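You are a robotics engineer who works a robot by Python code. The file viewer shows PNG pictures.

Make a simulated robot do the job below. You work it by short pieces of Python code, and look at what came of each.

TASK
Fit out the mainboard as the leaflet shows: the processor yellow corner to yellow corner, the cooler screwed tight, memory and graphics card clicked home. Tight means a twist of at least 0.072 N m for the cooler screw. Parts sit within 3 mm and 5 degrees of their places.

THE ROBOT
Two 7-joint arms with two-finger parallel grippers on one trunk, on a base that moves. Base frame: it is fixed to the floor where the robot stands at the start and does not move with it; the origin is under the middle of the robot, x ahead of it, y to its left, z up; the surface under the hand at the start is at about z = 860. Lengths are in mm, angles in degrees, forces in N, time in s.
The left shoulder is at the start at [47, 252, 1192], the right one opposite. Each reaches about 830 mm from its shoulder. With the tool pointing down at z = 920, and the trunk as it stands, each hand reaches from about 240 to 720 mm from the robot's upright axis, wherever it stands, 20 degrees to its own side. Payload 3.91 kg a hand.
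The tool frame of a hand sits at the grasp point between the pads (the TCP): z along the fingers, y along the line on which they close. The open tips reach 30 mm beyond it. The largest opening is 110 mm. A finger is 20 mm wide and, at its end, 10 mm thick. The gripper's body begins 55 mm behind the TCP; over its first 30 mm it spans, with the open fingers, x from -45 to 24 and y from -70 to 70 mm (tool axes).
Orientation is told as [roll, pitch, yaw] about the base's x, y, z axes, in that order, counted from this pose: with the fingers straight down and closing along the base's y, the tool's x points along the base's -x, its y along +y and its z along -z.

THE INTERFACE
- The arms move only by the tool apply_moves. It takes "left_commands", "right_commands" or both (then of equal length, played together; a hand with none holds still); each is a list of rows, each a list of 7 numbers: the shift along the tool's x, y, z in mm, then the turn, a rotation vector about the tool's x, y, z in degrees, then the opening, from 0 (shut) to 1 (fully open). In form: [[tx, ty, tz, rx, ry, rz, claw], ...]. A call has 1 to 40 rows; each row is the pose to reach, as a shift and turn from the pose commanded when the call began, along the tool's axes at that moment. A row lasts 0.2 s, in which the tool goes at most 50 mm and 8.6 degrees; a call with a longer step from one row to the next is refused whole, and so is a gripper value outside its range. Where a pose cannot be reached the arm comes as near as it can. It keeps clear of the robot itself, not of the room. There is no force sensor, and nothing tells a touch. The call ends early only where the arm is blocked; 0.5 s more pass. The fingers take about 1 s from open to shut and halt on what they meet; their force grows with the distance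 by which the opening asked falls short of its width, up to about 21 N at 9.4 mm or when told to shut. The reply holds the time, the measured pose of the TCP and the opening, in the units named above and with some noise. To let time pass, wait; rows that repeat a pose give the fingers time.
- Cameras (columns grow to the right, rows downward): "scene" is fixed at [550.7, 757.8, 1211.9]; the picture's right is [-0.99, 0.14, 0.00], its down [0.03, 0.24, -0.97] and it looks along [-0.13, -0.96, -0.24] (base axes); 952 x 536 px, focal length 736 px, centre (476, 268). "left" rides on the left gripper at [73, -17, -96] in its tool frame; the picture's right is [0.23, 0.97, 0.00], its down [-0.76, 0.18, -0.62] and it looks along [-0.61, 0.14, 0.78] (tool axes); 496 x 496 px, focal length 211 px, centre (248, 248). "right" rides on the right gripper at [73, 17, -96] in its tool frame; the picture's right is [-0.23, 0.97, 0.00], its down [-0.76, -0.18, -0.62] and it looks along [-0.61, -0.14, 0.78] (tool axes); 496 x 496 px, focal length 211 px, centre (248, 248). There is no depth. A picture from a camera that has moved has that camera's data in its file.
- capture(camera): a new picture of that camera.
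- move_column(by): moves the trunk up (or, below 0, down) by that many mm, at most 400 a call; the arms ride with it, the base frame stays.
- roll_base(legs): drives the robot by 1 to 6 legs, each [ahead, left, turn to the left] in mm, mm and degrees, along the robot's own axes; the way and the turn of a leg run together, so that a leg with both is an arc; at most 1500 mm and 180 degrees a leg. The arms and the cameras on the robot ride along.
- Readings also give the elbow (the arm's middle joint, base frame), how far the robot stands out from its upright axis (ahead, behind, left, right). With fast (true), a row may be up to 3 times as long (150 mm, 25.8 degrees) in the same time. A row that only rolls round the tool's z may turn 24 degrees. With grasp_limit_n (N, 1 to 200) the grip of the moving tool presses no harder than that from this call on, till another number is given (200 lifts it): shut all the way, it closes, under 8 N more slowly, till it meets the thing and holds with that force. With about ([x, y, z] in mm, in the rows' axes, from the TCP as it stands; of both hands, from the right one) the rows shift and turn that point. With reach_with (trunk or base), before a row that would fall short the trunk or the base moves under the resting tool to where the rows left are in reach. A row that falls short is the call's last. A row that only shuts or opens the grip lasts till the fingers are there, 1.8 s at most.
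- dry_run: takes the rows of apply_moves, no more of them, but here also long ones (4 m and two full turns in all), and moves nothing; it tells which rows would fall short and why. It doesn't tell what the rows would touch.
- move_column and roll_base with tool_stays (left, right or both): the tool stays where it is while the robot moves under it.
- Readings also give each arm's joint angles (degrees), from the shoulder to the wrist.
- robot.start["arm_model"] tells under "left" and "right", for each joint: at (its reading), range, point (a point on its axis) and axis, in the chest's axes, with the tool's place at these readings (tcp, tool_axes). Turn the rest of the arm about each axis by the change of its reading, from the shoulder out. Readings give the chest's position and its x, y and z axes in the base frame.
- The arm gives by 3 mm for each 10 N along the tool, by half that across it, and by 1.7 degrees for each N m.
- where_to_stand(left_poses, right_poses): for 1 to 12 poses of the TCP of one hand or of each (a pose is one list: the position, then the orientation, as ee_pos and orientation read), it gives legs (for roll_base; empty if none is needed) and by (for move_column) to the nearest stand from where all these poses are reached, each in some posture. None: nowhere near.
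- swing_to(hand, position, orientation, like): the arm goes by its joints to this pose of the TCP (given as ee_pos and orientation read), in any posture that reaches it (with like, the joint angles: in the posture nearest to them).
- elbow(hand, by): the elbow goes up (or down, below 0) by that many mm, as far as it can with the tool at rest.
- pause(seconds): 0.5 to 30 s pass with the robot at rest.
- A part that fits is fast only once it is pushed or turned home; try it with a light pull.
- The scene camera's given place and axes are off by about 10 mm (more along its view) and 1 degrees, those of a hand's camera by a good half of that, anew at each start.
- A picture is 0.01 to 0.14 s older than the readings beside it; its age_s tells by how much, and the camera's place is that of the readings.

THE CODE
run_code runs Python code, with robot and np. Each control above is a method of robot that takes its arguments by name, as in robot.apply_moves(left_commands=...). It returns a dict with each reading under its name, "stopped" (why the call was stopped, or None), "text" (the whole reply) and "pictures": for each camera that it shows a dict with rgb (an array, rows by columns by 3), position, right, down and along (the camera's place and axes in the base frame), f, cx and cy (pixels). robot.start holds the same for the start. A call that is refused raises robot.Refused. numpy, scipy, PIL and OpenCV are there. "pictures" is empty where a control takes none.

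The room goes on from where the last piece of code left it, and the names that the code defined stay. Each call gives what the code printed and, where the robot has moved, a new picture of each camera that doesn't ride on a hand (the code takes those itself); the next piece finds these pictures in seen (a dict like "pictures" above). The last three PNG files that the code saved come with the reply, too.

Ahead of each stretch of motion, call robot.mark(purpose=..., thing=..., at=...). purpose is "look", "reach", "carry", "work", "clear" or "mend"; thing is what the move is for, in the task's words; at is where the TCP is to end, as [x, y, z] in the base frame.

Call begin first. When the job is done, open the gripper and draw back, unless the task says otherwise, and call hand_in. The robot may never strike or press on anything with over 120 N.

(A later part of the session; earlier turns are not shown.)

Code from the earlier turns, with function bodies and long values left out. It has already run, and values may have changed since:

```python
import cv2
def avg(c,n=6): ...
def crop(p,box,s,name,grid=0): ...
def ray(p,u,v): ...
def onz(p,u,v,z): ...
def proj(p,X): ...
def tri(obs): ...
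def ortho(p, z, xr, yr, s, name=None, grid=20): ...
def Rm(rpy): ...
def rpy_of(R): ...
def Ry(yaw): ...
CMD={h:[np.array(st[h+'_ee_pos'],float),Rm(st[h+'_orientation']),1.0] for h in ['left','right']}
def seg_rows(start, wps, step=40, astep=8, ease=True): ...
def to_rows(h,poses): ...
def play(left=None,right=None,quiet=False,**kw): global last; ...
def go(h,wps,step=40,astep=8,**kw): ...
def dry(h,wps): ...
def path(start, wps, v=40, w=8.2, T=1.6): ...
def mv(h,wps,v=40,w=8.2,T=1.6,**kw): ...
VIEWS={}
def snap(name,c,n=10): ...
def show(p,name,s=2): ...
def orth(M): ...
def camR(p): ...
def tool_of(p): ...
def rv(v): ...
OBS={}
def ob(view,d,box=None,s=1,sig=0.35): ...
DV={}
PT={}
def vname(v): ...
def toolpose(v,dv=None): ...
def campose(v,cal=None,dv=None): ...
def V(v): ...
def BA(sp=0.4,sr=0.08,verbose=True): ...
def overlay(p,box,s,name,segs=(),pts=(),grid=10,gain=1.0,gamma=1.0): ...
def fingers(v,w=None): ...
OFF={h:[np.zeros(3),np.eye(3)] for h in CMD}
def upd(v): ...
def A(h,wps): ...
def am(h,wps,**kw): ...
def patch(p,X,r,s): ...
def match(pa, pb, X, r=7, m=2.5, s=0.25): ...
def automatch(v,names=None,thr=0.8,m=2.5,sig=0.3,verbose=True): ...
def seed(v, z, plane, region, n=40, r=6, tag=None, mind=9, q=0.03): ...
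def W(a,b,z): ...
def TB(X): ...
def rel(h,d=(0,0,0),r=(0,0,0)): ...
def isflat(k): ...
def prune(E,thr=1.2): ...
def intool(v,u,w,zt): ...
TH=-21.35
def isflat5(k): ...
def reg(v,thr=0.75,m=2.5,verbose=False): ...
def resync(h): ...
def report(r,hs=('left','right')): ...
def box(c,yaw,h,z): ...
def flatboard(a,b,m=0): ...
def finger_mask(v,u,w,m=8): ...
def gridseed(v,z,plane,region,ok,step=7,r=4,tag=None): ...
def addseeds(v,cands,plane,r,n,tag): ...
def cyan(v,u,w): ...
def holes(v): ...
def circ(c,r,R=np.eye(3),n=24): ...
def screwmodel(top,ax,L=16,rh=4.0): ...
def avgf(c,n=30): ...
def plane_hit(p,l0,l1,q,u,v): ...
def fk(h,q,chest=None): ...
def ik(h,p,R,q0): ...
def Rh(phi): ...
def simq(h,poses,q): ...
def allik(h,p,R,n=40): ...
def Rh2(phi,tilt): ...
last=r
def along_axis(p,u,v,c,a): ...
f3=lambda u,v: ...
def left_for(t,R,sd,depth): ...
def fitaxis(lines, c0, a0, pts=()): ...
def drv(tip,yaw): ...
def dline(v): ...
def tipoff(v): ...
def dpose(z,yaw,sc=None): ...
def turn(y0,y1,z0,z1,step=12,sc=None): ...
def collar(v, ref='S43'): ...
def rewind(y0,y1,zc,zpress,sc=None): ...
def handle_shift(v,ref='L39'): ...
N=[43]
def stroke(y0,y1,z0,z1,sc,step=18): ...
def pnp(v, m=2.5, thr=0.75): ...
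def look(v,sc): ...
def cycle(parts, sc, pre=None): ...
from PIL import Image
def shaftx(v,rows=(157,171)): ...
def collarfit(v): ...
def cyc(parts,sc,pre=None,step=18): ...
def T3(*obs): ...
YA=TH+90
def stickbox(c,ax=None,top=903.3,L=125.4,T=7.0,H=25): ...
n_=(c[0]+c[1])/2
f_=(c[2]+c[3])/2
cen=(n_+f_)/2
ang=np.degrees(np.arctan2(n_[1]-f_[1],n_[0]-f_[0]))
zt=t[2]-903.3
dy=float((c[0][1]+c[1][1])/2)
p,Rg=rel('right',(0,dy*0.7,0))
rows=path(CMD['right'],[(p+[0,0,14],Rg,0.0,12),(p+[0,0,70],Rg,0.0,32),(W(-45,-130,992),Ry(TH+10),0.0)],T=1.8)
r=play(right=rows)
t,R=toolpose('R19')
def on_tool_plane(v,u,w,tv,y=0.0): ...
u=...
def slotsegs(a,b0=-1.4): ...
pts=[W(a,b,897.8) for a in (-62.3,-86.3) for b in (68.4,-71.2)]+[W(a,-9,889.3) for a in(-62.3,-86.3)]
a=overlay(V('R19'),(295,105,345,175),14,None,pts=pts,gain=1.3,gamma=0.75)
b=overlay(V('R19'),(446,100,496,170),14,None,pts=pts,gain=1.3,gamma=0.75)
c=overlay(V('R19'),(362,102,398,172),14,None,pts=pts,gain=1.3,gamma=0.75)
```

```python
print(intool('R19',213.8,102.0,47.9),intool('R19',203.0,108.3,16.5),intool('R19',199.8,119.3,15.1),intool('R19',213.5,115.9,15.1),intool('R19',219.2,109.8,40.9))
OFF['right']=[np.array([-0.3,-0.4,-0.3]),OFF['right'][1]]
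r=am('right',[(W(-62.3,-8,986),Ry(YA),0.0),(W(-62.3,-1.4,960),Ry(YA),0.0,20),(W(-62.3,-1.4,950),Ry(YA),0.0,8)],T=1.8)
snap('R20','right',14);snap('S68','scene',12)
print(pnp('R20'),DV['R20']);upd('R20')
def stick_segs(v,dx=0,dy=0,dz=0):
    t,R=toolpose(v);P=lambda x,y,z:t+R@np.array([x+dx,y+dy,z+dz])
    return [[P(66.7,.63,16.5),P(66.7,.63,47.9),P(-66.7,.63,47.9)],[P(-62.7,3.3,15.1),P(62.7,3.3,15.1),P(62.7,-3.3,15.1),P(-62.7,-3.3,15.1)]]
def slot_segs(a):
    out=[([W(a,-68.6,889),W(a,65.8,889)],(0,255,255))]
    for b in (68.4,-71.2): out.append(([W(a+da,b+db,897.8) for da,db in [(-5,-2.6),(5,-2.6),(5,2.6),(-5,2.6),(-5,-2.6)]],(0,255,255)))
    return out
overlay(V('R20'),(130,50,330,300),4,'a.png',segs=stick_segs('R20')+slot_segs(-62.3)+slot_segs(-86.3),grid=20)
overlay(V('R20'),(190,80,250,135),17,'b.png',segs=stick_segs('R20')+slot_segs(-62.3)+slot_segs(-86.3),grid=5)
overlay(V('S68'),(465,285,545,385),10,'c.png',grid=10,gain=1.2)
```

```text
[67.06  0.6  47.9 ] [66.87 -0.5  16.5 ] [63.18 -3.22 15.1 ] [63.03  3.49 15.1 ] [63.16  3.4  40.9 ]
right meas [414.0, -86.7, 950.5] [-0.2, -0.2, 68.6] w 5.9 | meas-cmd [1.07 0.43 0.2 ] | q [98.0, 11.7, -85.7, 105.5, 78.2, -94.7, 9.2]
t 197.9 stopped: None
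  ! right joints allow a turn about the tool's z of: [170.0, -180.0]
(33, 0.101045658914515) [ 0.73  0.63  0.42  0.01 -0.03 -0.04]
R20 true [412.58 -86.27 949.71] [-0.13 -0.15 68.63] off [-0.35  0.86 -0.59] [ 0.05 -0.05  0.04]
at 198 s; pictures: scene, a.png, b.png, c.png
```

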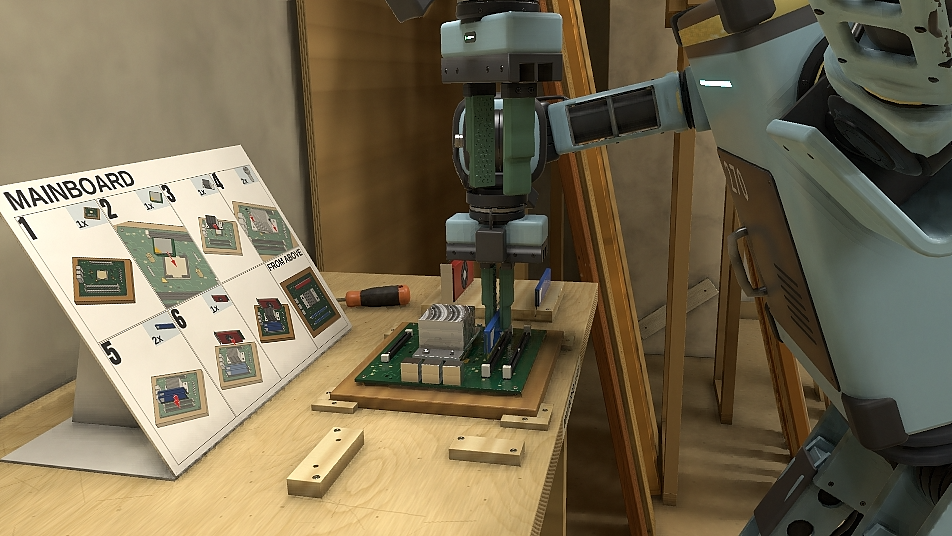

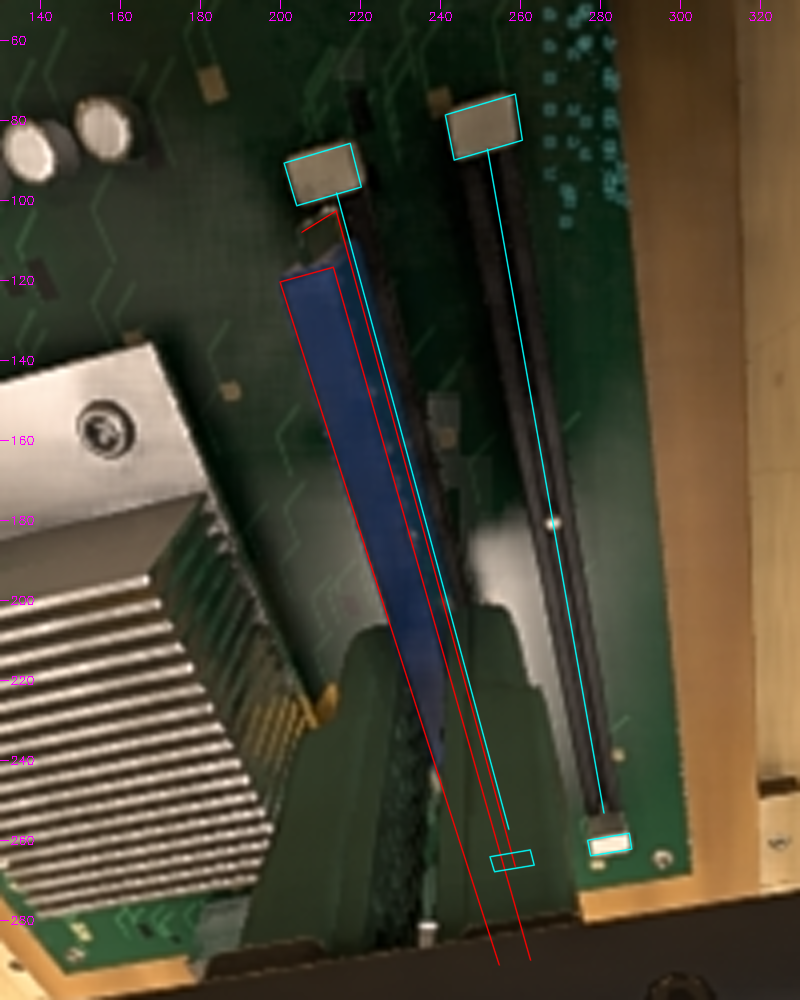

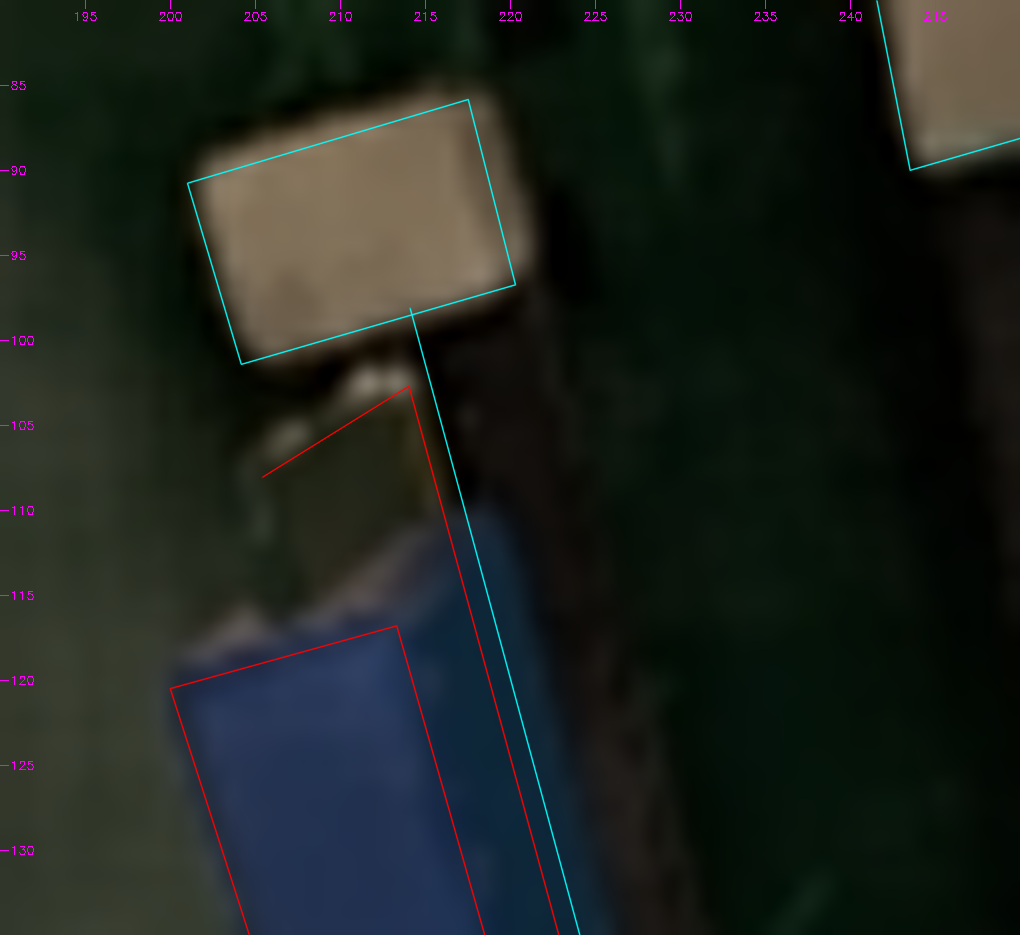

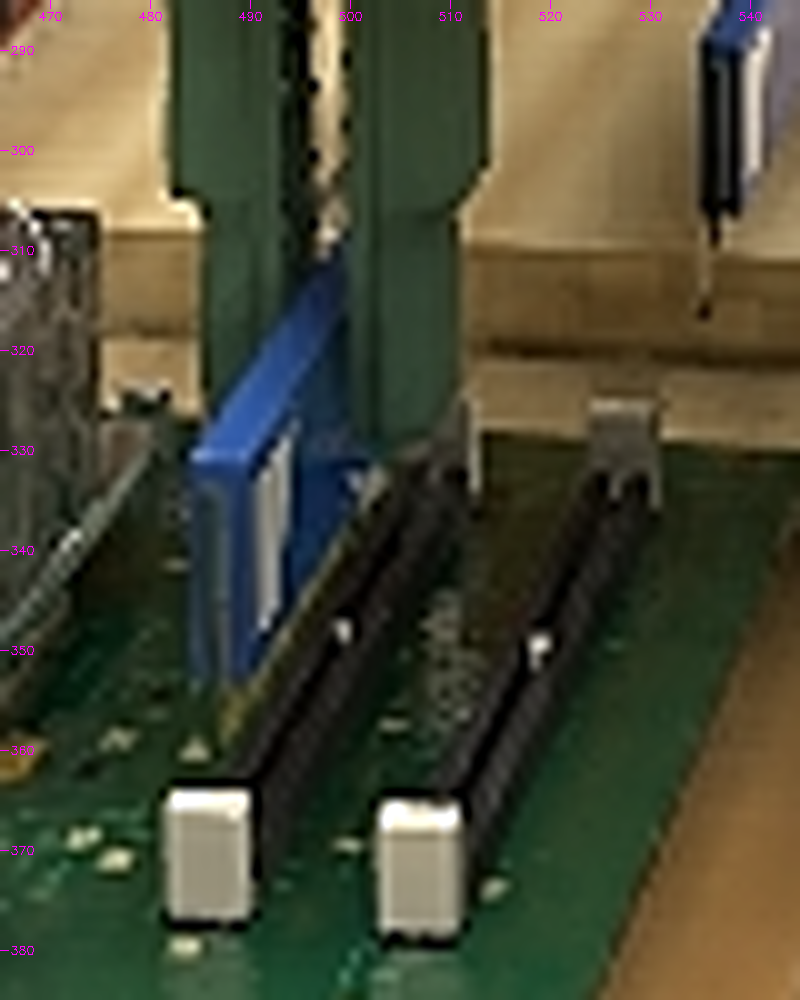

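```python
for k,X in PT.items():
    x=TB(X)
    if x[0]<-55 and x[0]>-95 and x[2]>885 and abs(x[1])<80: print(k,x,len(OBS.get(k,{})))
t,R=toolpose('R20')
for x in (67.0,-66.35): print('pcb end',TB(t+R@np.array([x,0.05,47.9])))
for u in [(204.3,101.7),(220.2,97.0),(201.2,89.5),(217.6,84.7)]: print('tower',TB(onz(V('R20'),*u,897.8)))
print('key1',TB(onz(V('R20'),268.1,180.6,889.3)))
overlay(V('S68'),(475,320,525,380),16,'c.png',segs=stick_segs('R20')+slot_segs(-62.3)+slot_segs(-86.3),grid=5,gain=1.4,gamma=0.8)
overlay(V('R20'),(240,235,300,275),16,'b.png',segs=slot_segs(-86.3),grid=5,gain=1.4,gamma=0.8)
```

```text
key1 [-86.43  -9.38 889.42] 9
lat1L [-86.36  68.17 897.92] 6
lat2L [-62.31  68.35 897.92] 5
key2 [-62.31  -9.38 889.25] 8
lat1R [-86.69 -71.7  897.92] 5
lat2R [-62.83 -71.72 897.93] 5
pcb end [-62.77 -67.12 901.64]
pcb end [-62.72  66.23 901.99]
tower [-57.32 -68.46 897.8 ]
tower [-67.19 -68.5  897.8 ]
tower [-57.61 -74.34 897.8 ]
tower [-67.49 -74.29 897.8 ]
key1 [-86.2  -9.6 889.3]
at 198 s; pictures: c.png, b.png
```

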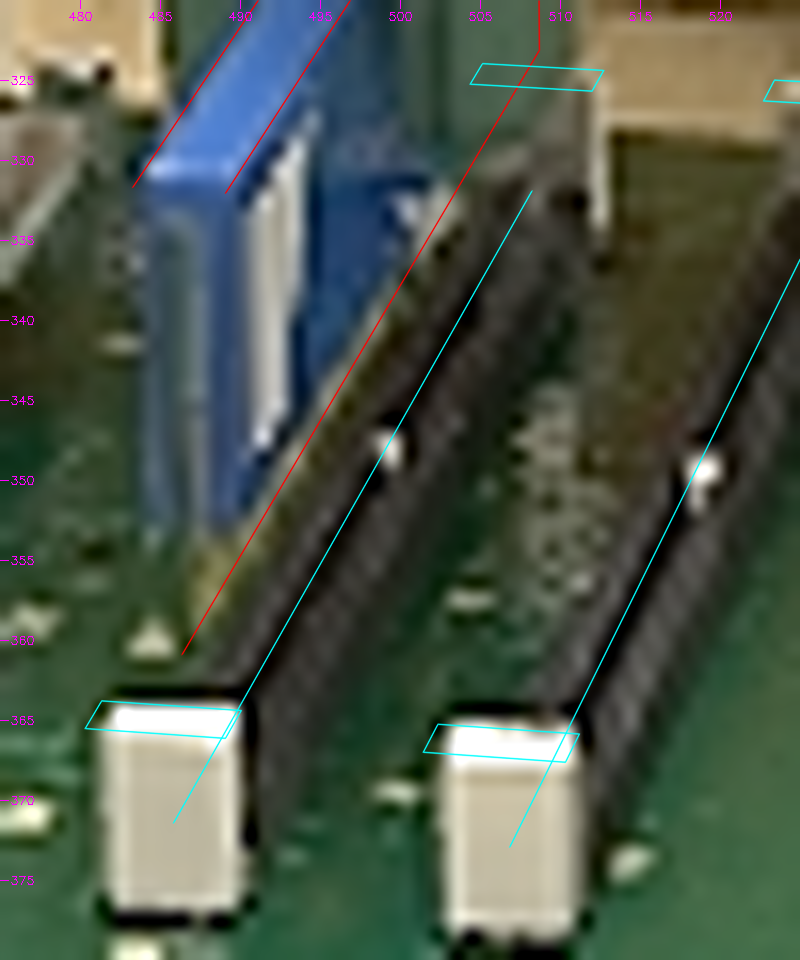

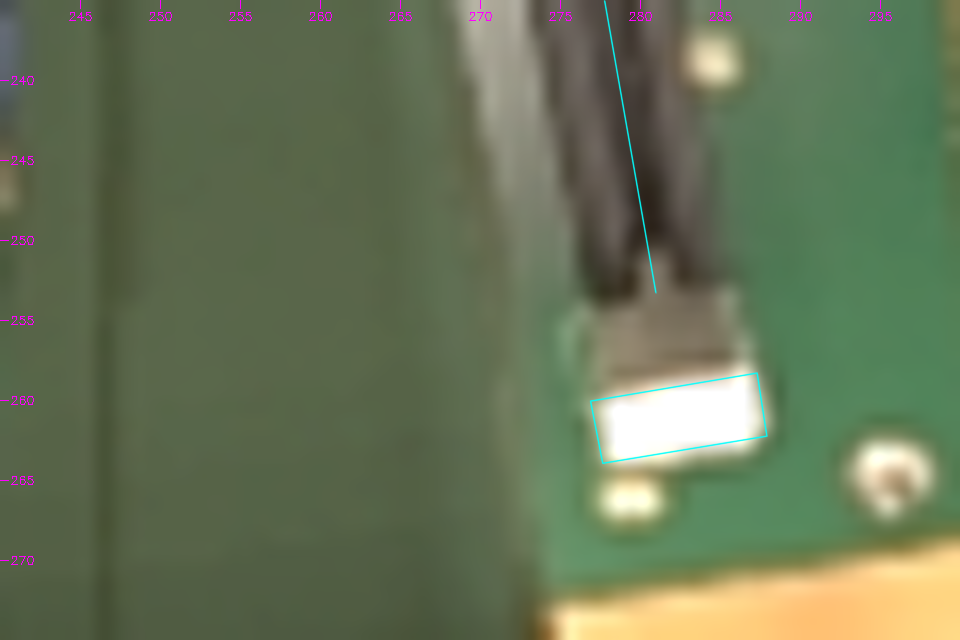

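```python
MC=np.array([0.33,0.05,47.9])
def part_pose(a,b,z,tilt=0.0,yaw=None,g=0.0,C=None):
    C=MC if C is None else C
    R=Ry(YA if yaw is None else yaw)@rv([0,-tilt,0]);p=W(a,b,z)-R@C
    return (p-OFF['right'][0],OFF['right'][1].T@R,g)
a0,b0=-62.4,-1.6
rows=[part_pose(a0,b0+0.8,900.8,1.0),part_pose(a0,b0+0.7,899.0,2.0),part_pose(a0,b0+0.6,897.9,2.0),part_pose(a0,b0-0.6,897.6,2.0),part_pose(a0,b0-0.7,895.5,1.2),part_pose(a0,b0-0.6,893.3,0.3),part_pose(a0,b0-0.3,891.8,0)]
r=play(right=rows)
snap('R21','right',14);snap('S69','scene',12)
print(pnp('R21'),DV['R21']);upd('R21')
t,R=toolpose('R21')
for x in (67.0,-66.35): print('pcb end',TB(t+R@np.array([x,0.05,47.9])))
overlay(V('R21'),(190,80,250,135),17,'b.png',segs=stick_segs('R21')+slot_segs(-62.4),grid=5,gain=1.8,gamma=0.8)
overlay(V('S69'),(475,320,525,380),16,'c.png',segs=stick_segs('R21')+slot_segs(-62.4),grid=5,gain=1.4,gamma=0.8)
```

```text
right meas [411.6, -89.1, 941.8] [0.2, 0.1, 68.8] w 5.9 | meas-cmd [-1.27 -0.57  1.51] | q [97.6, 11.9, -87.0, 104.9, 78.0, -93.4, 8.7]
t 199.7 stopped: None
  ! right joints allow a turn about the tool's z of: [170.0, -180.0]
(28, 0.11949338345989702) [-0.03  0.28  1.13 -0.02 -0.   -0.16]
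R21 true [412.79 -87.16 941.48] [ 0.16  0.01 68.63] off [-0.08  1.37  1.2 ] [0.09 0.11 0.02]
pcb end [-62.49 -68.   893.6 ]
pcb end [-62.45  65.35 893.57]
at 200 s; pictures: scene, b.png, c.png
```

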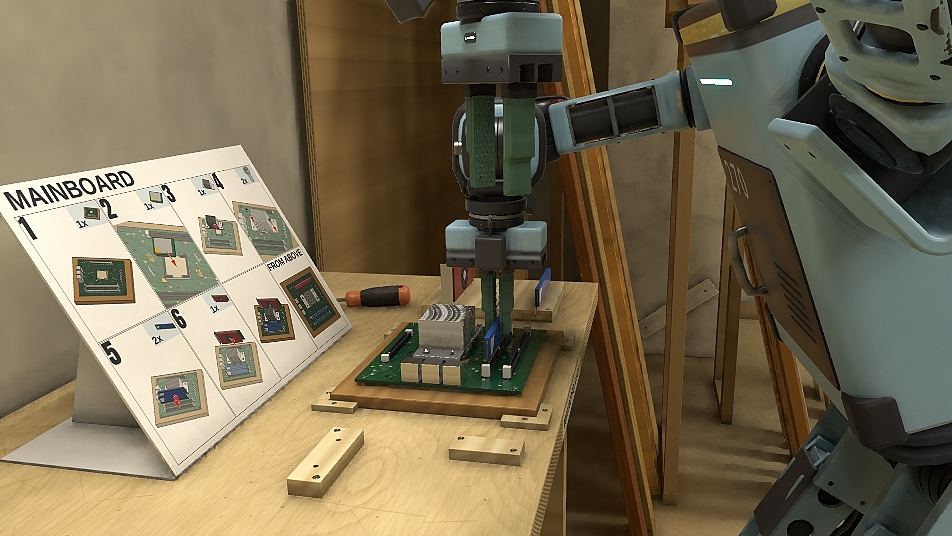

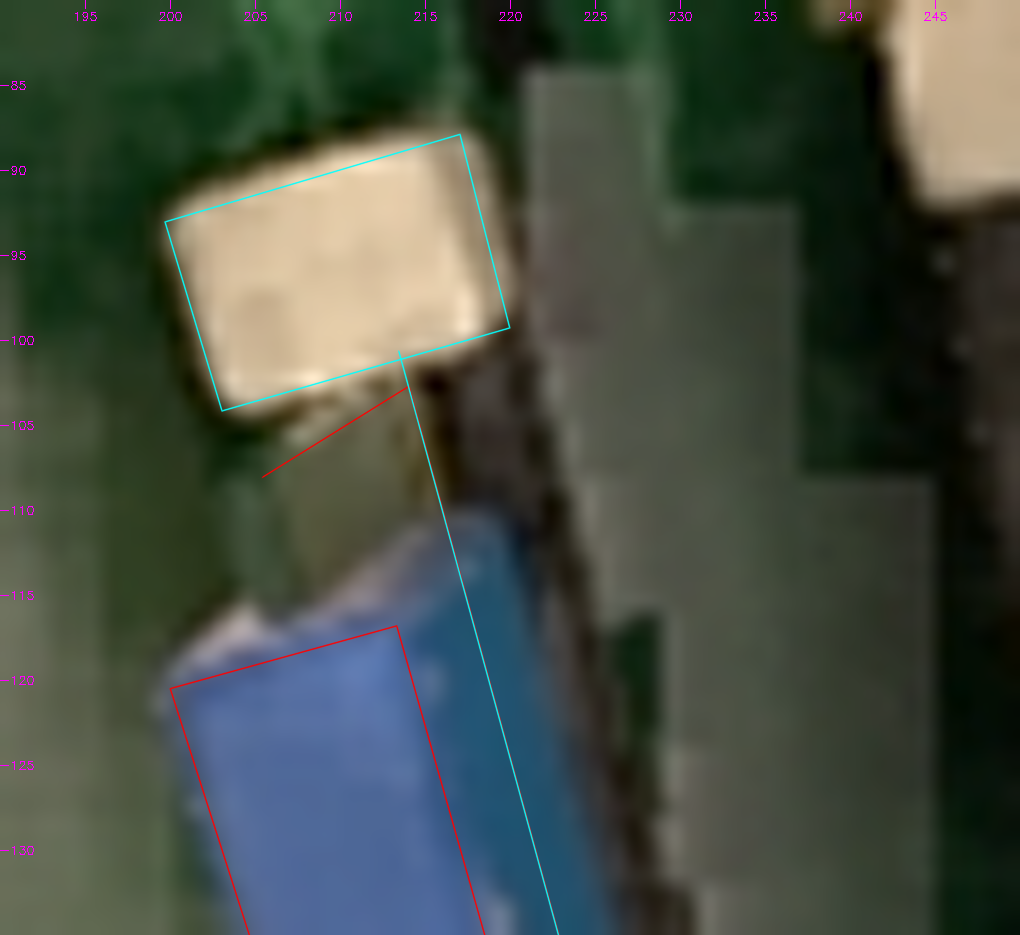

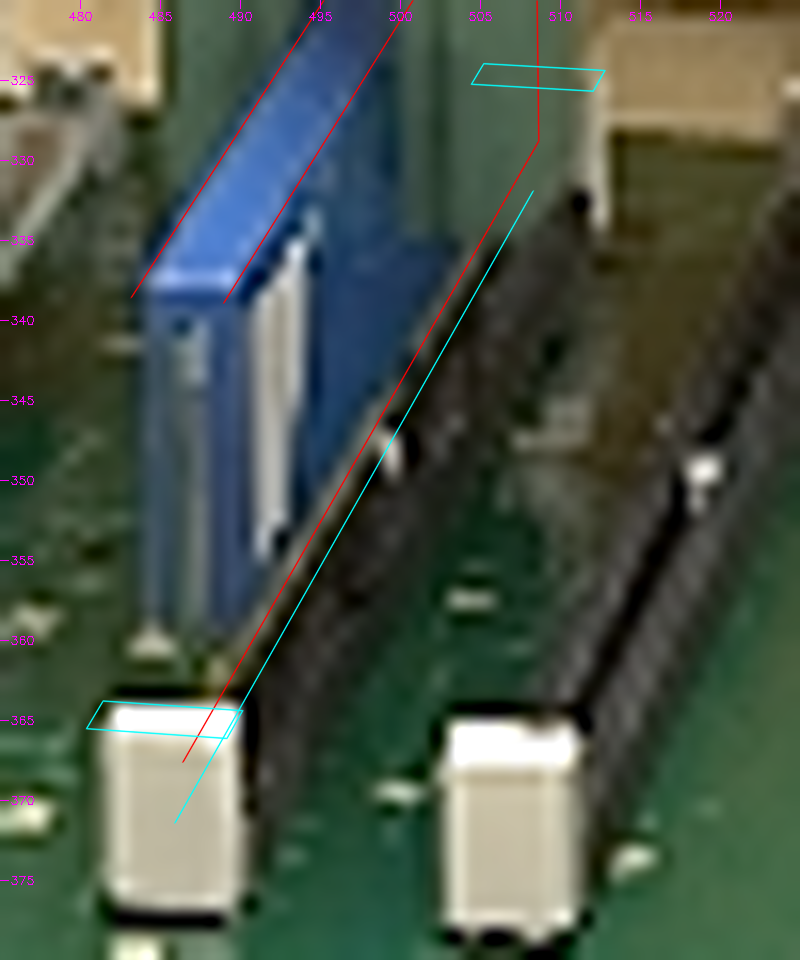

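```python
def down(h,d,n,g=None):
    p,R,g0=CMD[h];return [(p-np.array([0,0,d*(i+1)/n]),R,g0 if g is None else g) for i in range(n)]
def mem_look(a,show=True):
    N[1]+=1;v=f'R{N[1]}';snap(v,'right',14);snap('S'+v,'scene',12);n=pnp(v);t,R=toolpose(v);c=VIEWS[v]['cmd']['right']
    print(v,n,'TCP',TB(t),'true-cmd',(t-c[0]).round(2),'rpy',rpy_of(R),'w',last['right_gripper_width'])
    if show:
        x=overlay(V(v),(190,80,250,140),16,None,segs=stick_segs(v)+slot_segs(a),grid=5,gain=1.8,gamma=0.8)
        y=overlay(V('S'+v),(475,320,535,380),16,None,segs=stick_segs(v)+slot_segs(a),grid=5,gain=1.4,gamma=0.8)
        Image.fromarray(np.hstack([x,y])).save('a.png')
    return v
N.append(21)
robot.mark(purpose='work',thing='memory stick, pushed home',at=W(-62.4,-1.6,931).tolist())
r=play(right=down('right',12,5))
v=mem_look(-62.4)
```

```text
right meas [412.5, -88.8, 933.3] [0.1, 0.0, 68.8] w 5.9 | meas-cmd [-0.37 -0.27  5.01] | q [96.8, 11.9, -87.6, 104.5, 76.9, -92.8, 8.3]
t 201.0 stopped: None
  ! right joints allow a turn about the tool's z of: [170.0, -180.0]
R22 (24, 0.0904552250196673) TCP [-61.94  -1.06 932.69] true-cmd [0.21 1.18 4.41] rpy [ 0.13 -0.08 68.66] w 5.9
at 201 s; pictures: scene, a.png
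```

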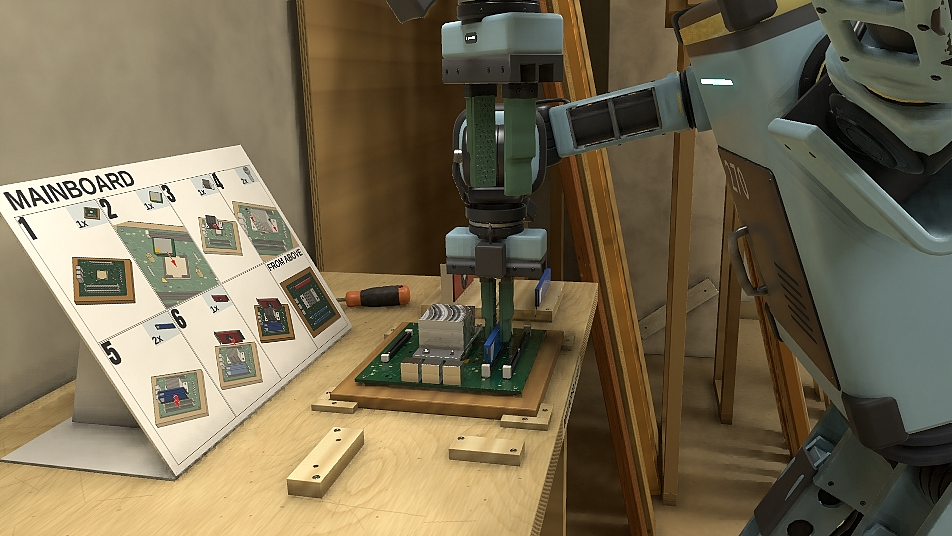

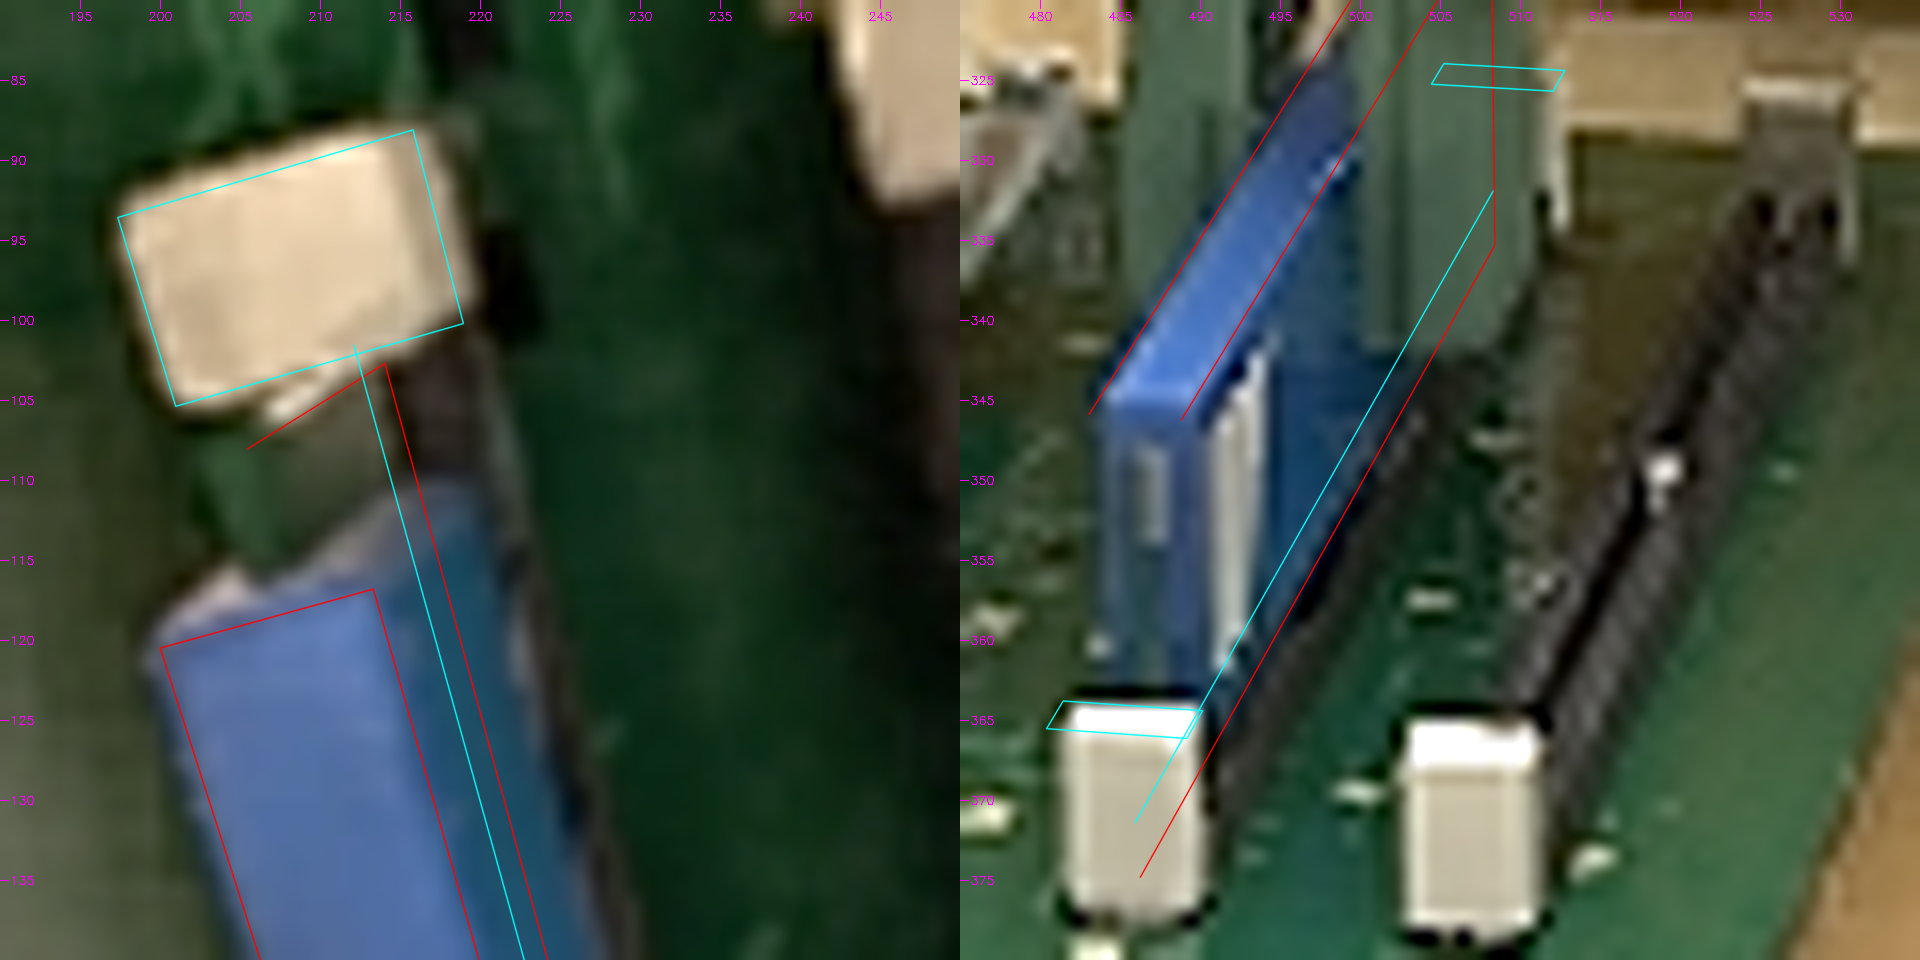

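```python
def shift(v,ref,box,m=5):
    f=lambda w:cv2.GaussianBlur(VIEWS[w]['rgb'].astype(np.float32),(0,0),0.7)
    a,b=f(ref),f(v);x0,y0,x1,y1=box
    c=cv2.matchTemplate(b[y0-m:y1+m,x0-m:x1+m],a[y0:y1,x0:x1],cv2.TM_CCOEFF_NORMED);c=cv2.resize(c,None,fx=20,fy=20,interpolation=cv2.INTER_CUBIC)
    i,j=np.unravel_index(c.argmax(),c.shape);return np.array([(j+.5)/20-m-.5,(i+.5)/20-m-.5,c.max()]).round(2)
r=play(right=down('right',4,2))
v=mem_look(-62.4)
print('scene',shift('S'+v,'SR22',(483,338,495,358)),'hand',shift(v,'R22',(197,113,222,135)))
```

```text
right meas [412.9, -88.5, 931.5] [-0.1, -0.1, 68.7] w 6.4 | meas-cmd [0.03 0.03 7.21] | q [96.6, 11.9, -87.8, 104.4, 76.6, -92.6, 8.2]
t 201.7 stopped: None
  ! right joints allow a turn about the tool's z of: [170.0, -180.0]
R23 (28, 0.11364544809042343) TCP [-62.24  -1.06 930.72] true-cmd [-0.06  1.29  6.43] rpy [-0.02 -0.07 68.67] w 6.4
scene [-0.08  0.22  1.  ] hand [-0.53  0.47  0.99]
at 202 s; pictures: scene, a.png
```

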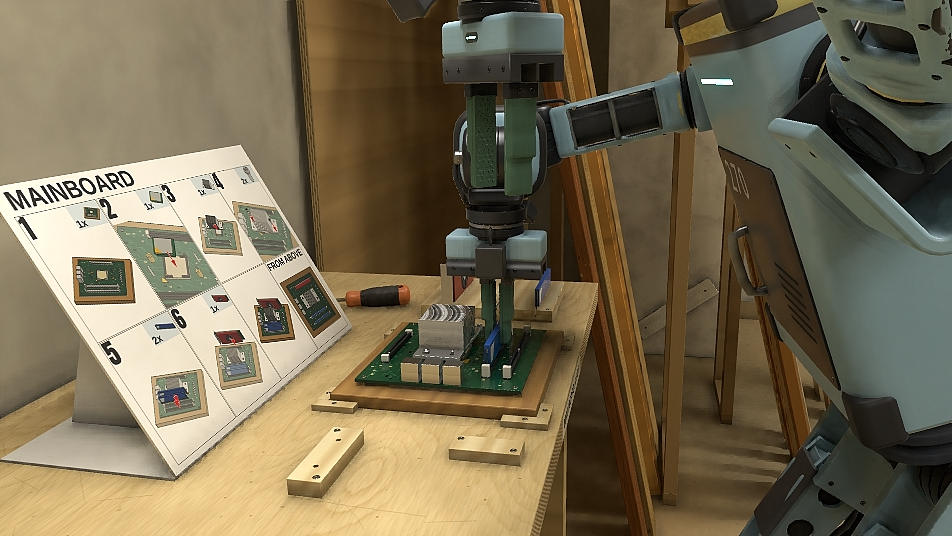

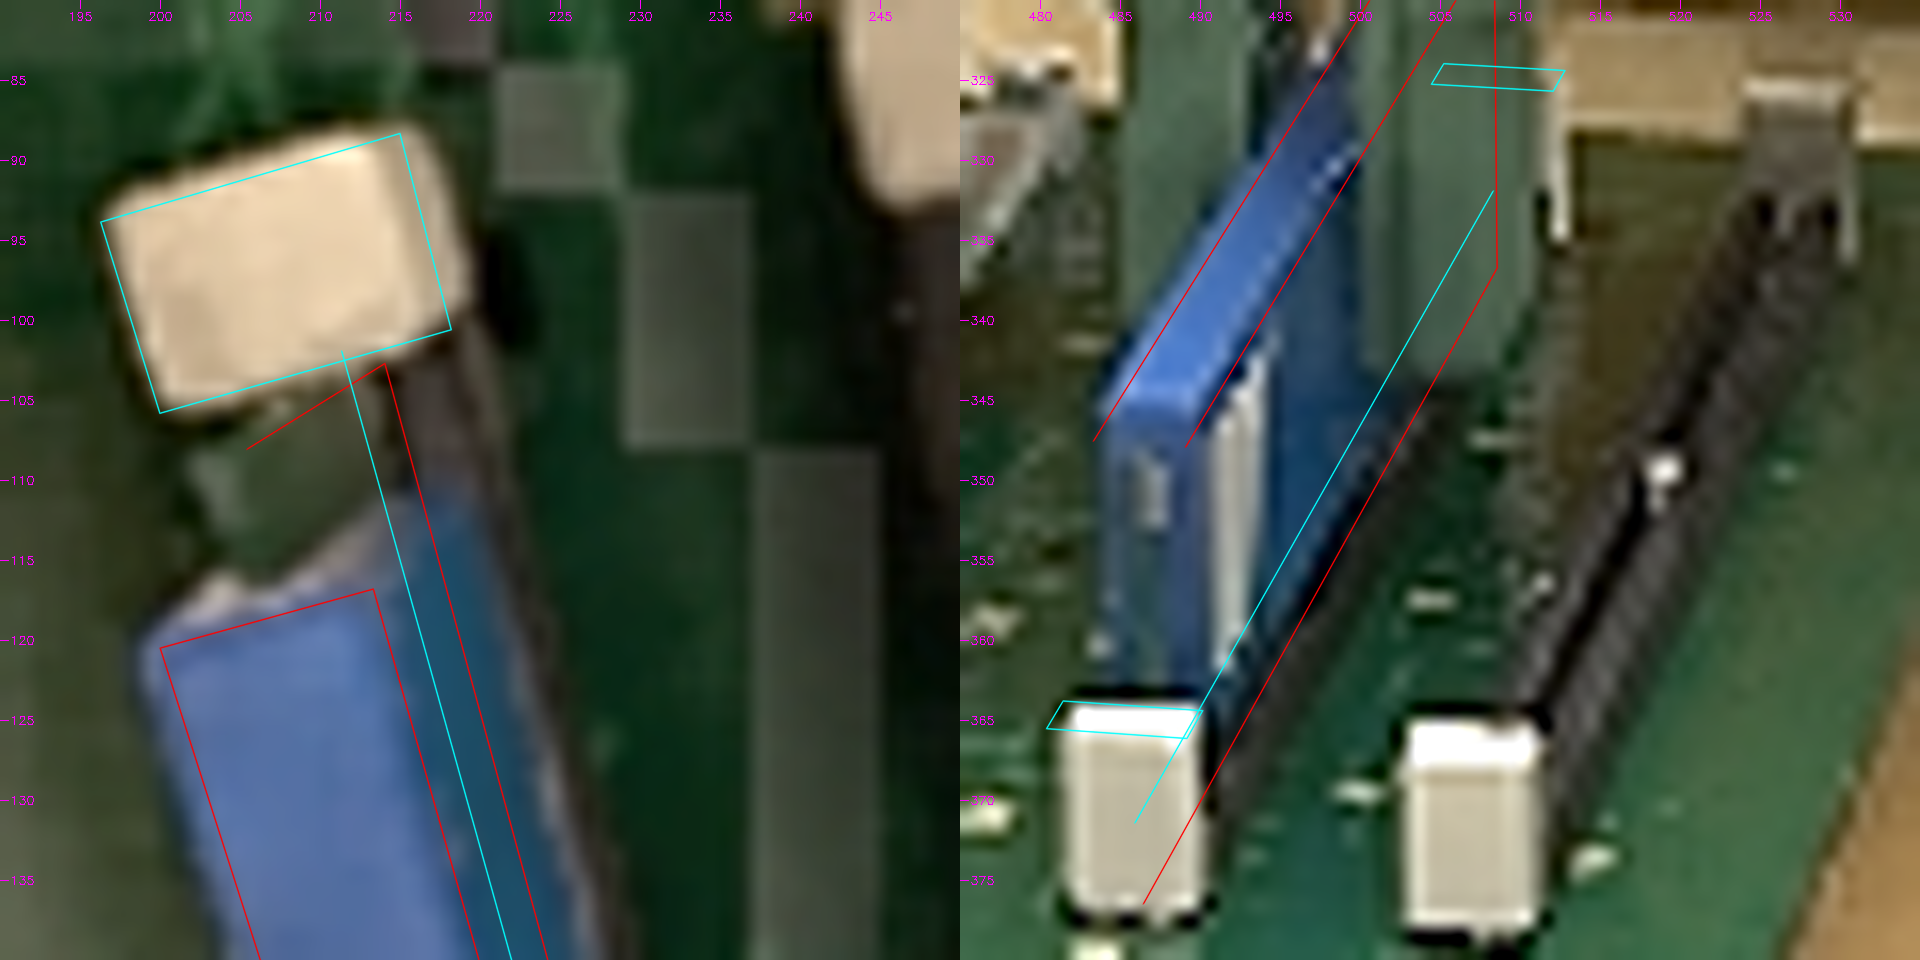

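```python
robot.mark(purpose='work',thing='memory stick, light pull to try it',at=W(-62.4,-1.6,932).tolist())
r=play(right=down('right',-8.4,3))
v=mem_look(-62.4)
print('scene',shift('S'+v,'SR23',(483,338,495,358)),'hand',shift(v,'R23',(197,113,222,135)))
```

```text
right meas [412.9, -88.6, 931.4] [0.3, -0.2, 68.7] w 6.2 | meas-cmd [ 0.03 -0.07 -1.29] | q [96.6, 11.9, -87.7, 104.6, 76.7, -92.7, 8.4]
t 202.5 stopped: None
  ! right joints allow a turn about the tool's z of: [170.0, -180.0]
R24 (27, 0.10251509560252714) TCP [-62.25  -1.06 930.77] true-cmd [-0.07  1.3  -1.92] rpy [ 0.11 -0.06 68.65] w 6.2
scene [-0.08  0.17  1.  ] hand [-0.22 -0.08  0.99]
at 203 s; pictures: scene, a.png
```

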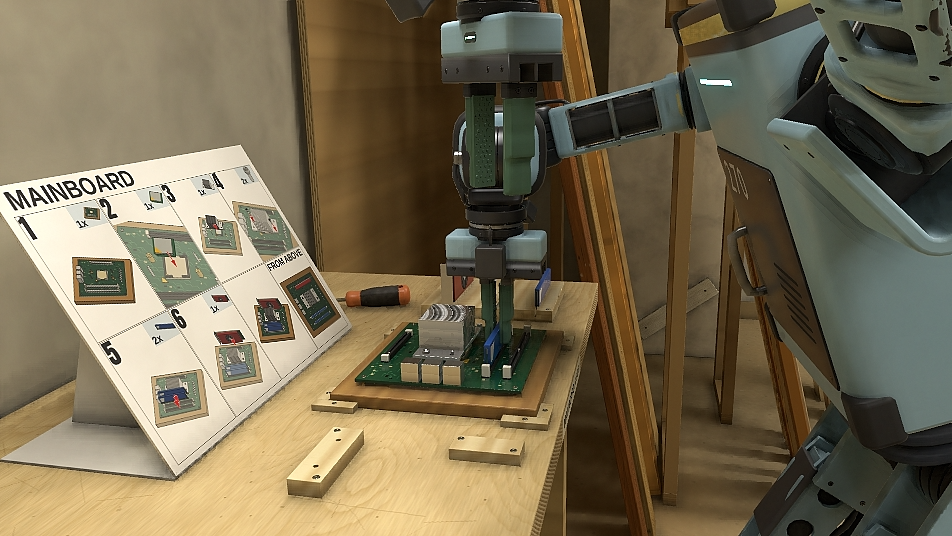

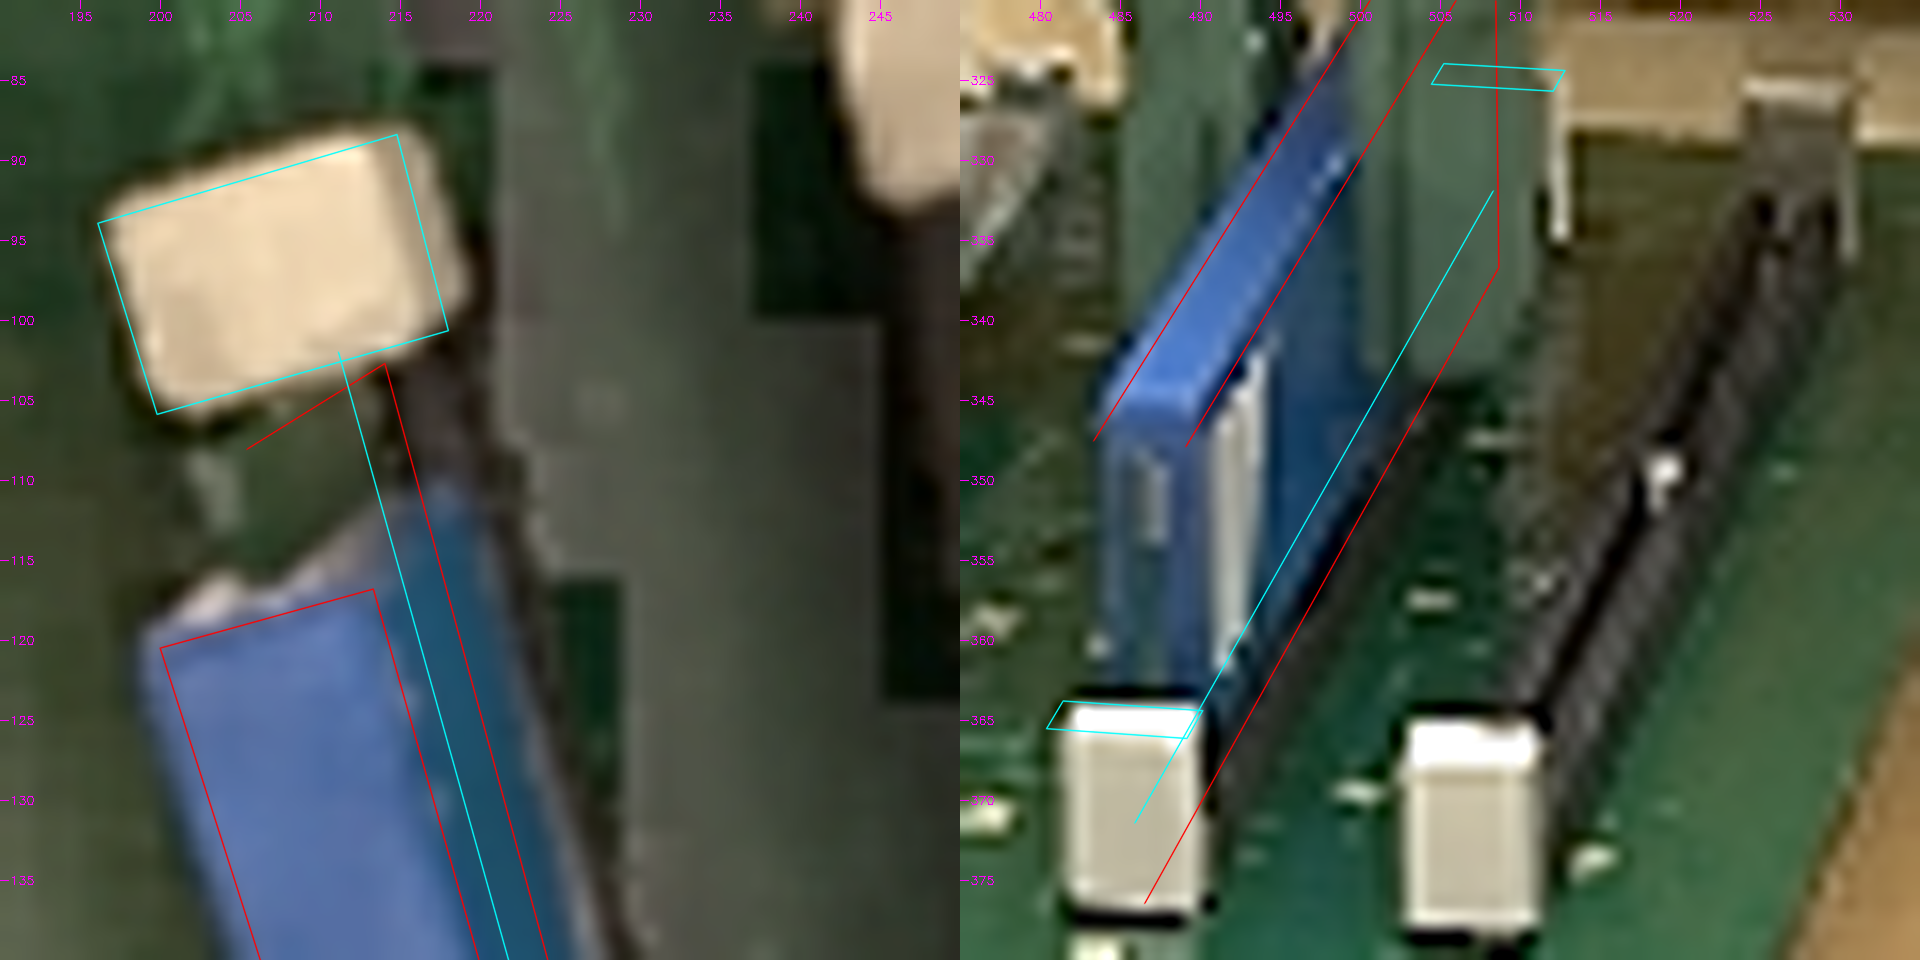

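```python
r=play(right=down('right',-1.6,1))
v=mem_look(-62.4,False)
print('scene',shift('S'+v,'SR23',(483,338,495,358)),'hand',shift(v,'R23',(197,113,222,135)))
```

```text
right meas [412.9, -88.6, 931.5] [0.3, -0.2, 68.7] w 6.2 | meas-cmd [ 0.03 -0.07 -2.79] | q [96.6, 11.9, -87.7, 104.5, 76.8, -92.7, 8.4]
t 203.0 stopped: None
  ! right joints allow a turn about the tool's z of: [170.0, -180.0]
R25 (26, 0.10888292668839483) TCP [-62.08  -1.12 930.85] true-cmd [ 0.07  1.18 -3.43] rpy [ 0.24 -0.06 68.67] w 6.2
scene [-0.12  0.17  1.  ] hand [-0.22 -0.03  1.  ]
at 203 s; pictures: scene
```

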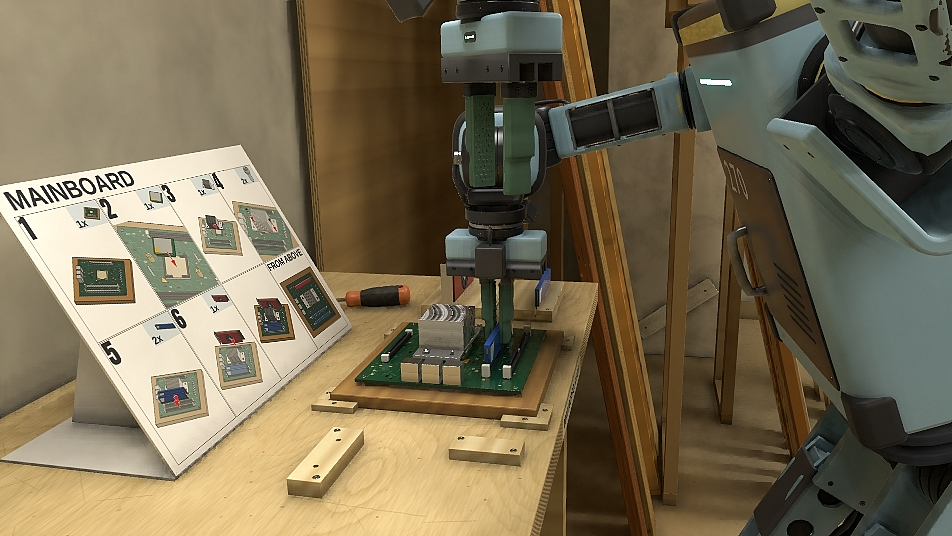

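```python
p,R,g=CMD['right'];p=p-[0,0,2.5]
robot.mark(purpose='reach',thing='second memory stick',at=W(-76.3,-281.7,918).tolist())
OFF['right']=[np.array([0.,-0.4,0.]),np.eye(3)]
rows=[(p,R,0.17)]+path([p,R,0.17],A('right',[(p+[0,0,45],R,0.17,22),(W(-76.3,-270,975),Ry(YA),0.22),(W(-76.3,-281.7,945),Ry(YA),0.22,22)]),T=1.8)
r=play(right=rows)
snap('R26','right',12);snap('SR26','scene',10);N[1]=26
sg=stickbox((-76.3,-281.7),T=6.6)
overlay(V('R26'),(100,0,400,320),3,'a.png',segs=sg+fingers('R26'),grid=20)
a=overlay(V('R26'),(194,90,234,130),20,None,segs=sg,grid=5);b=overlay(V('R26'),(236,240,276,280),20,None,segs=sg,grid=5,gain=1.4)
Image.fromarray(np.hstack([a,b])).save('b.png')
overlay(V('SR26'),(465,295,545,385),10,'c.png',grid=10,gain=1.2)
```

```text
right meas [298.7, -343.5, 945.6] [0.0, -0.1, 68.8] w 24.1 | meas-cmd [ 1.15 -0.4   0.6 ] | q [93.9, 64.5, -83.1, 135.5, 78.9, -89.1, -13.1]
t 206.1 stopped: None
  ! right joints allow a turn about the tool's z of: [180.0, -160.0]
at 206 s; pictures: scene, a.png, b.png, c.png
```

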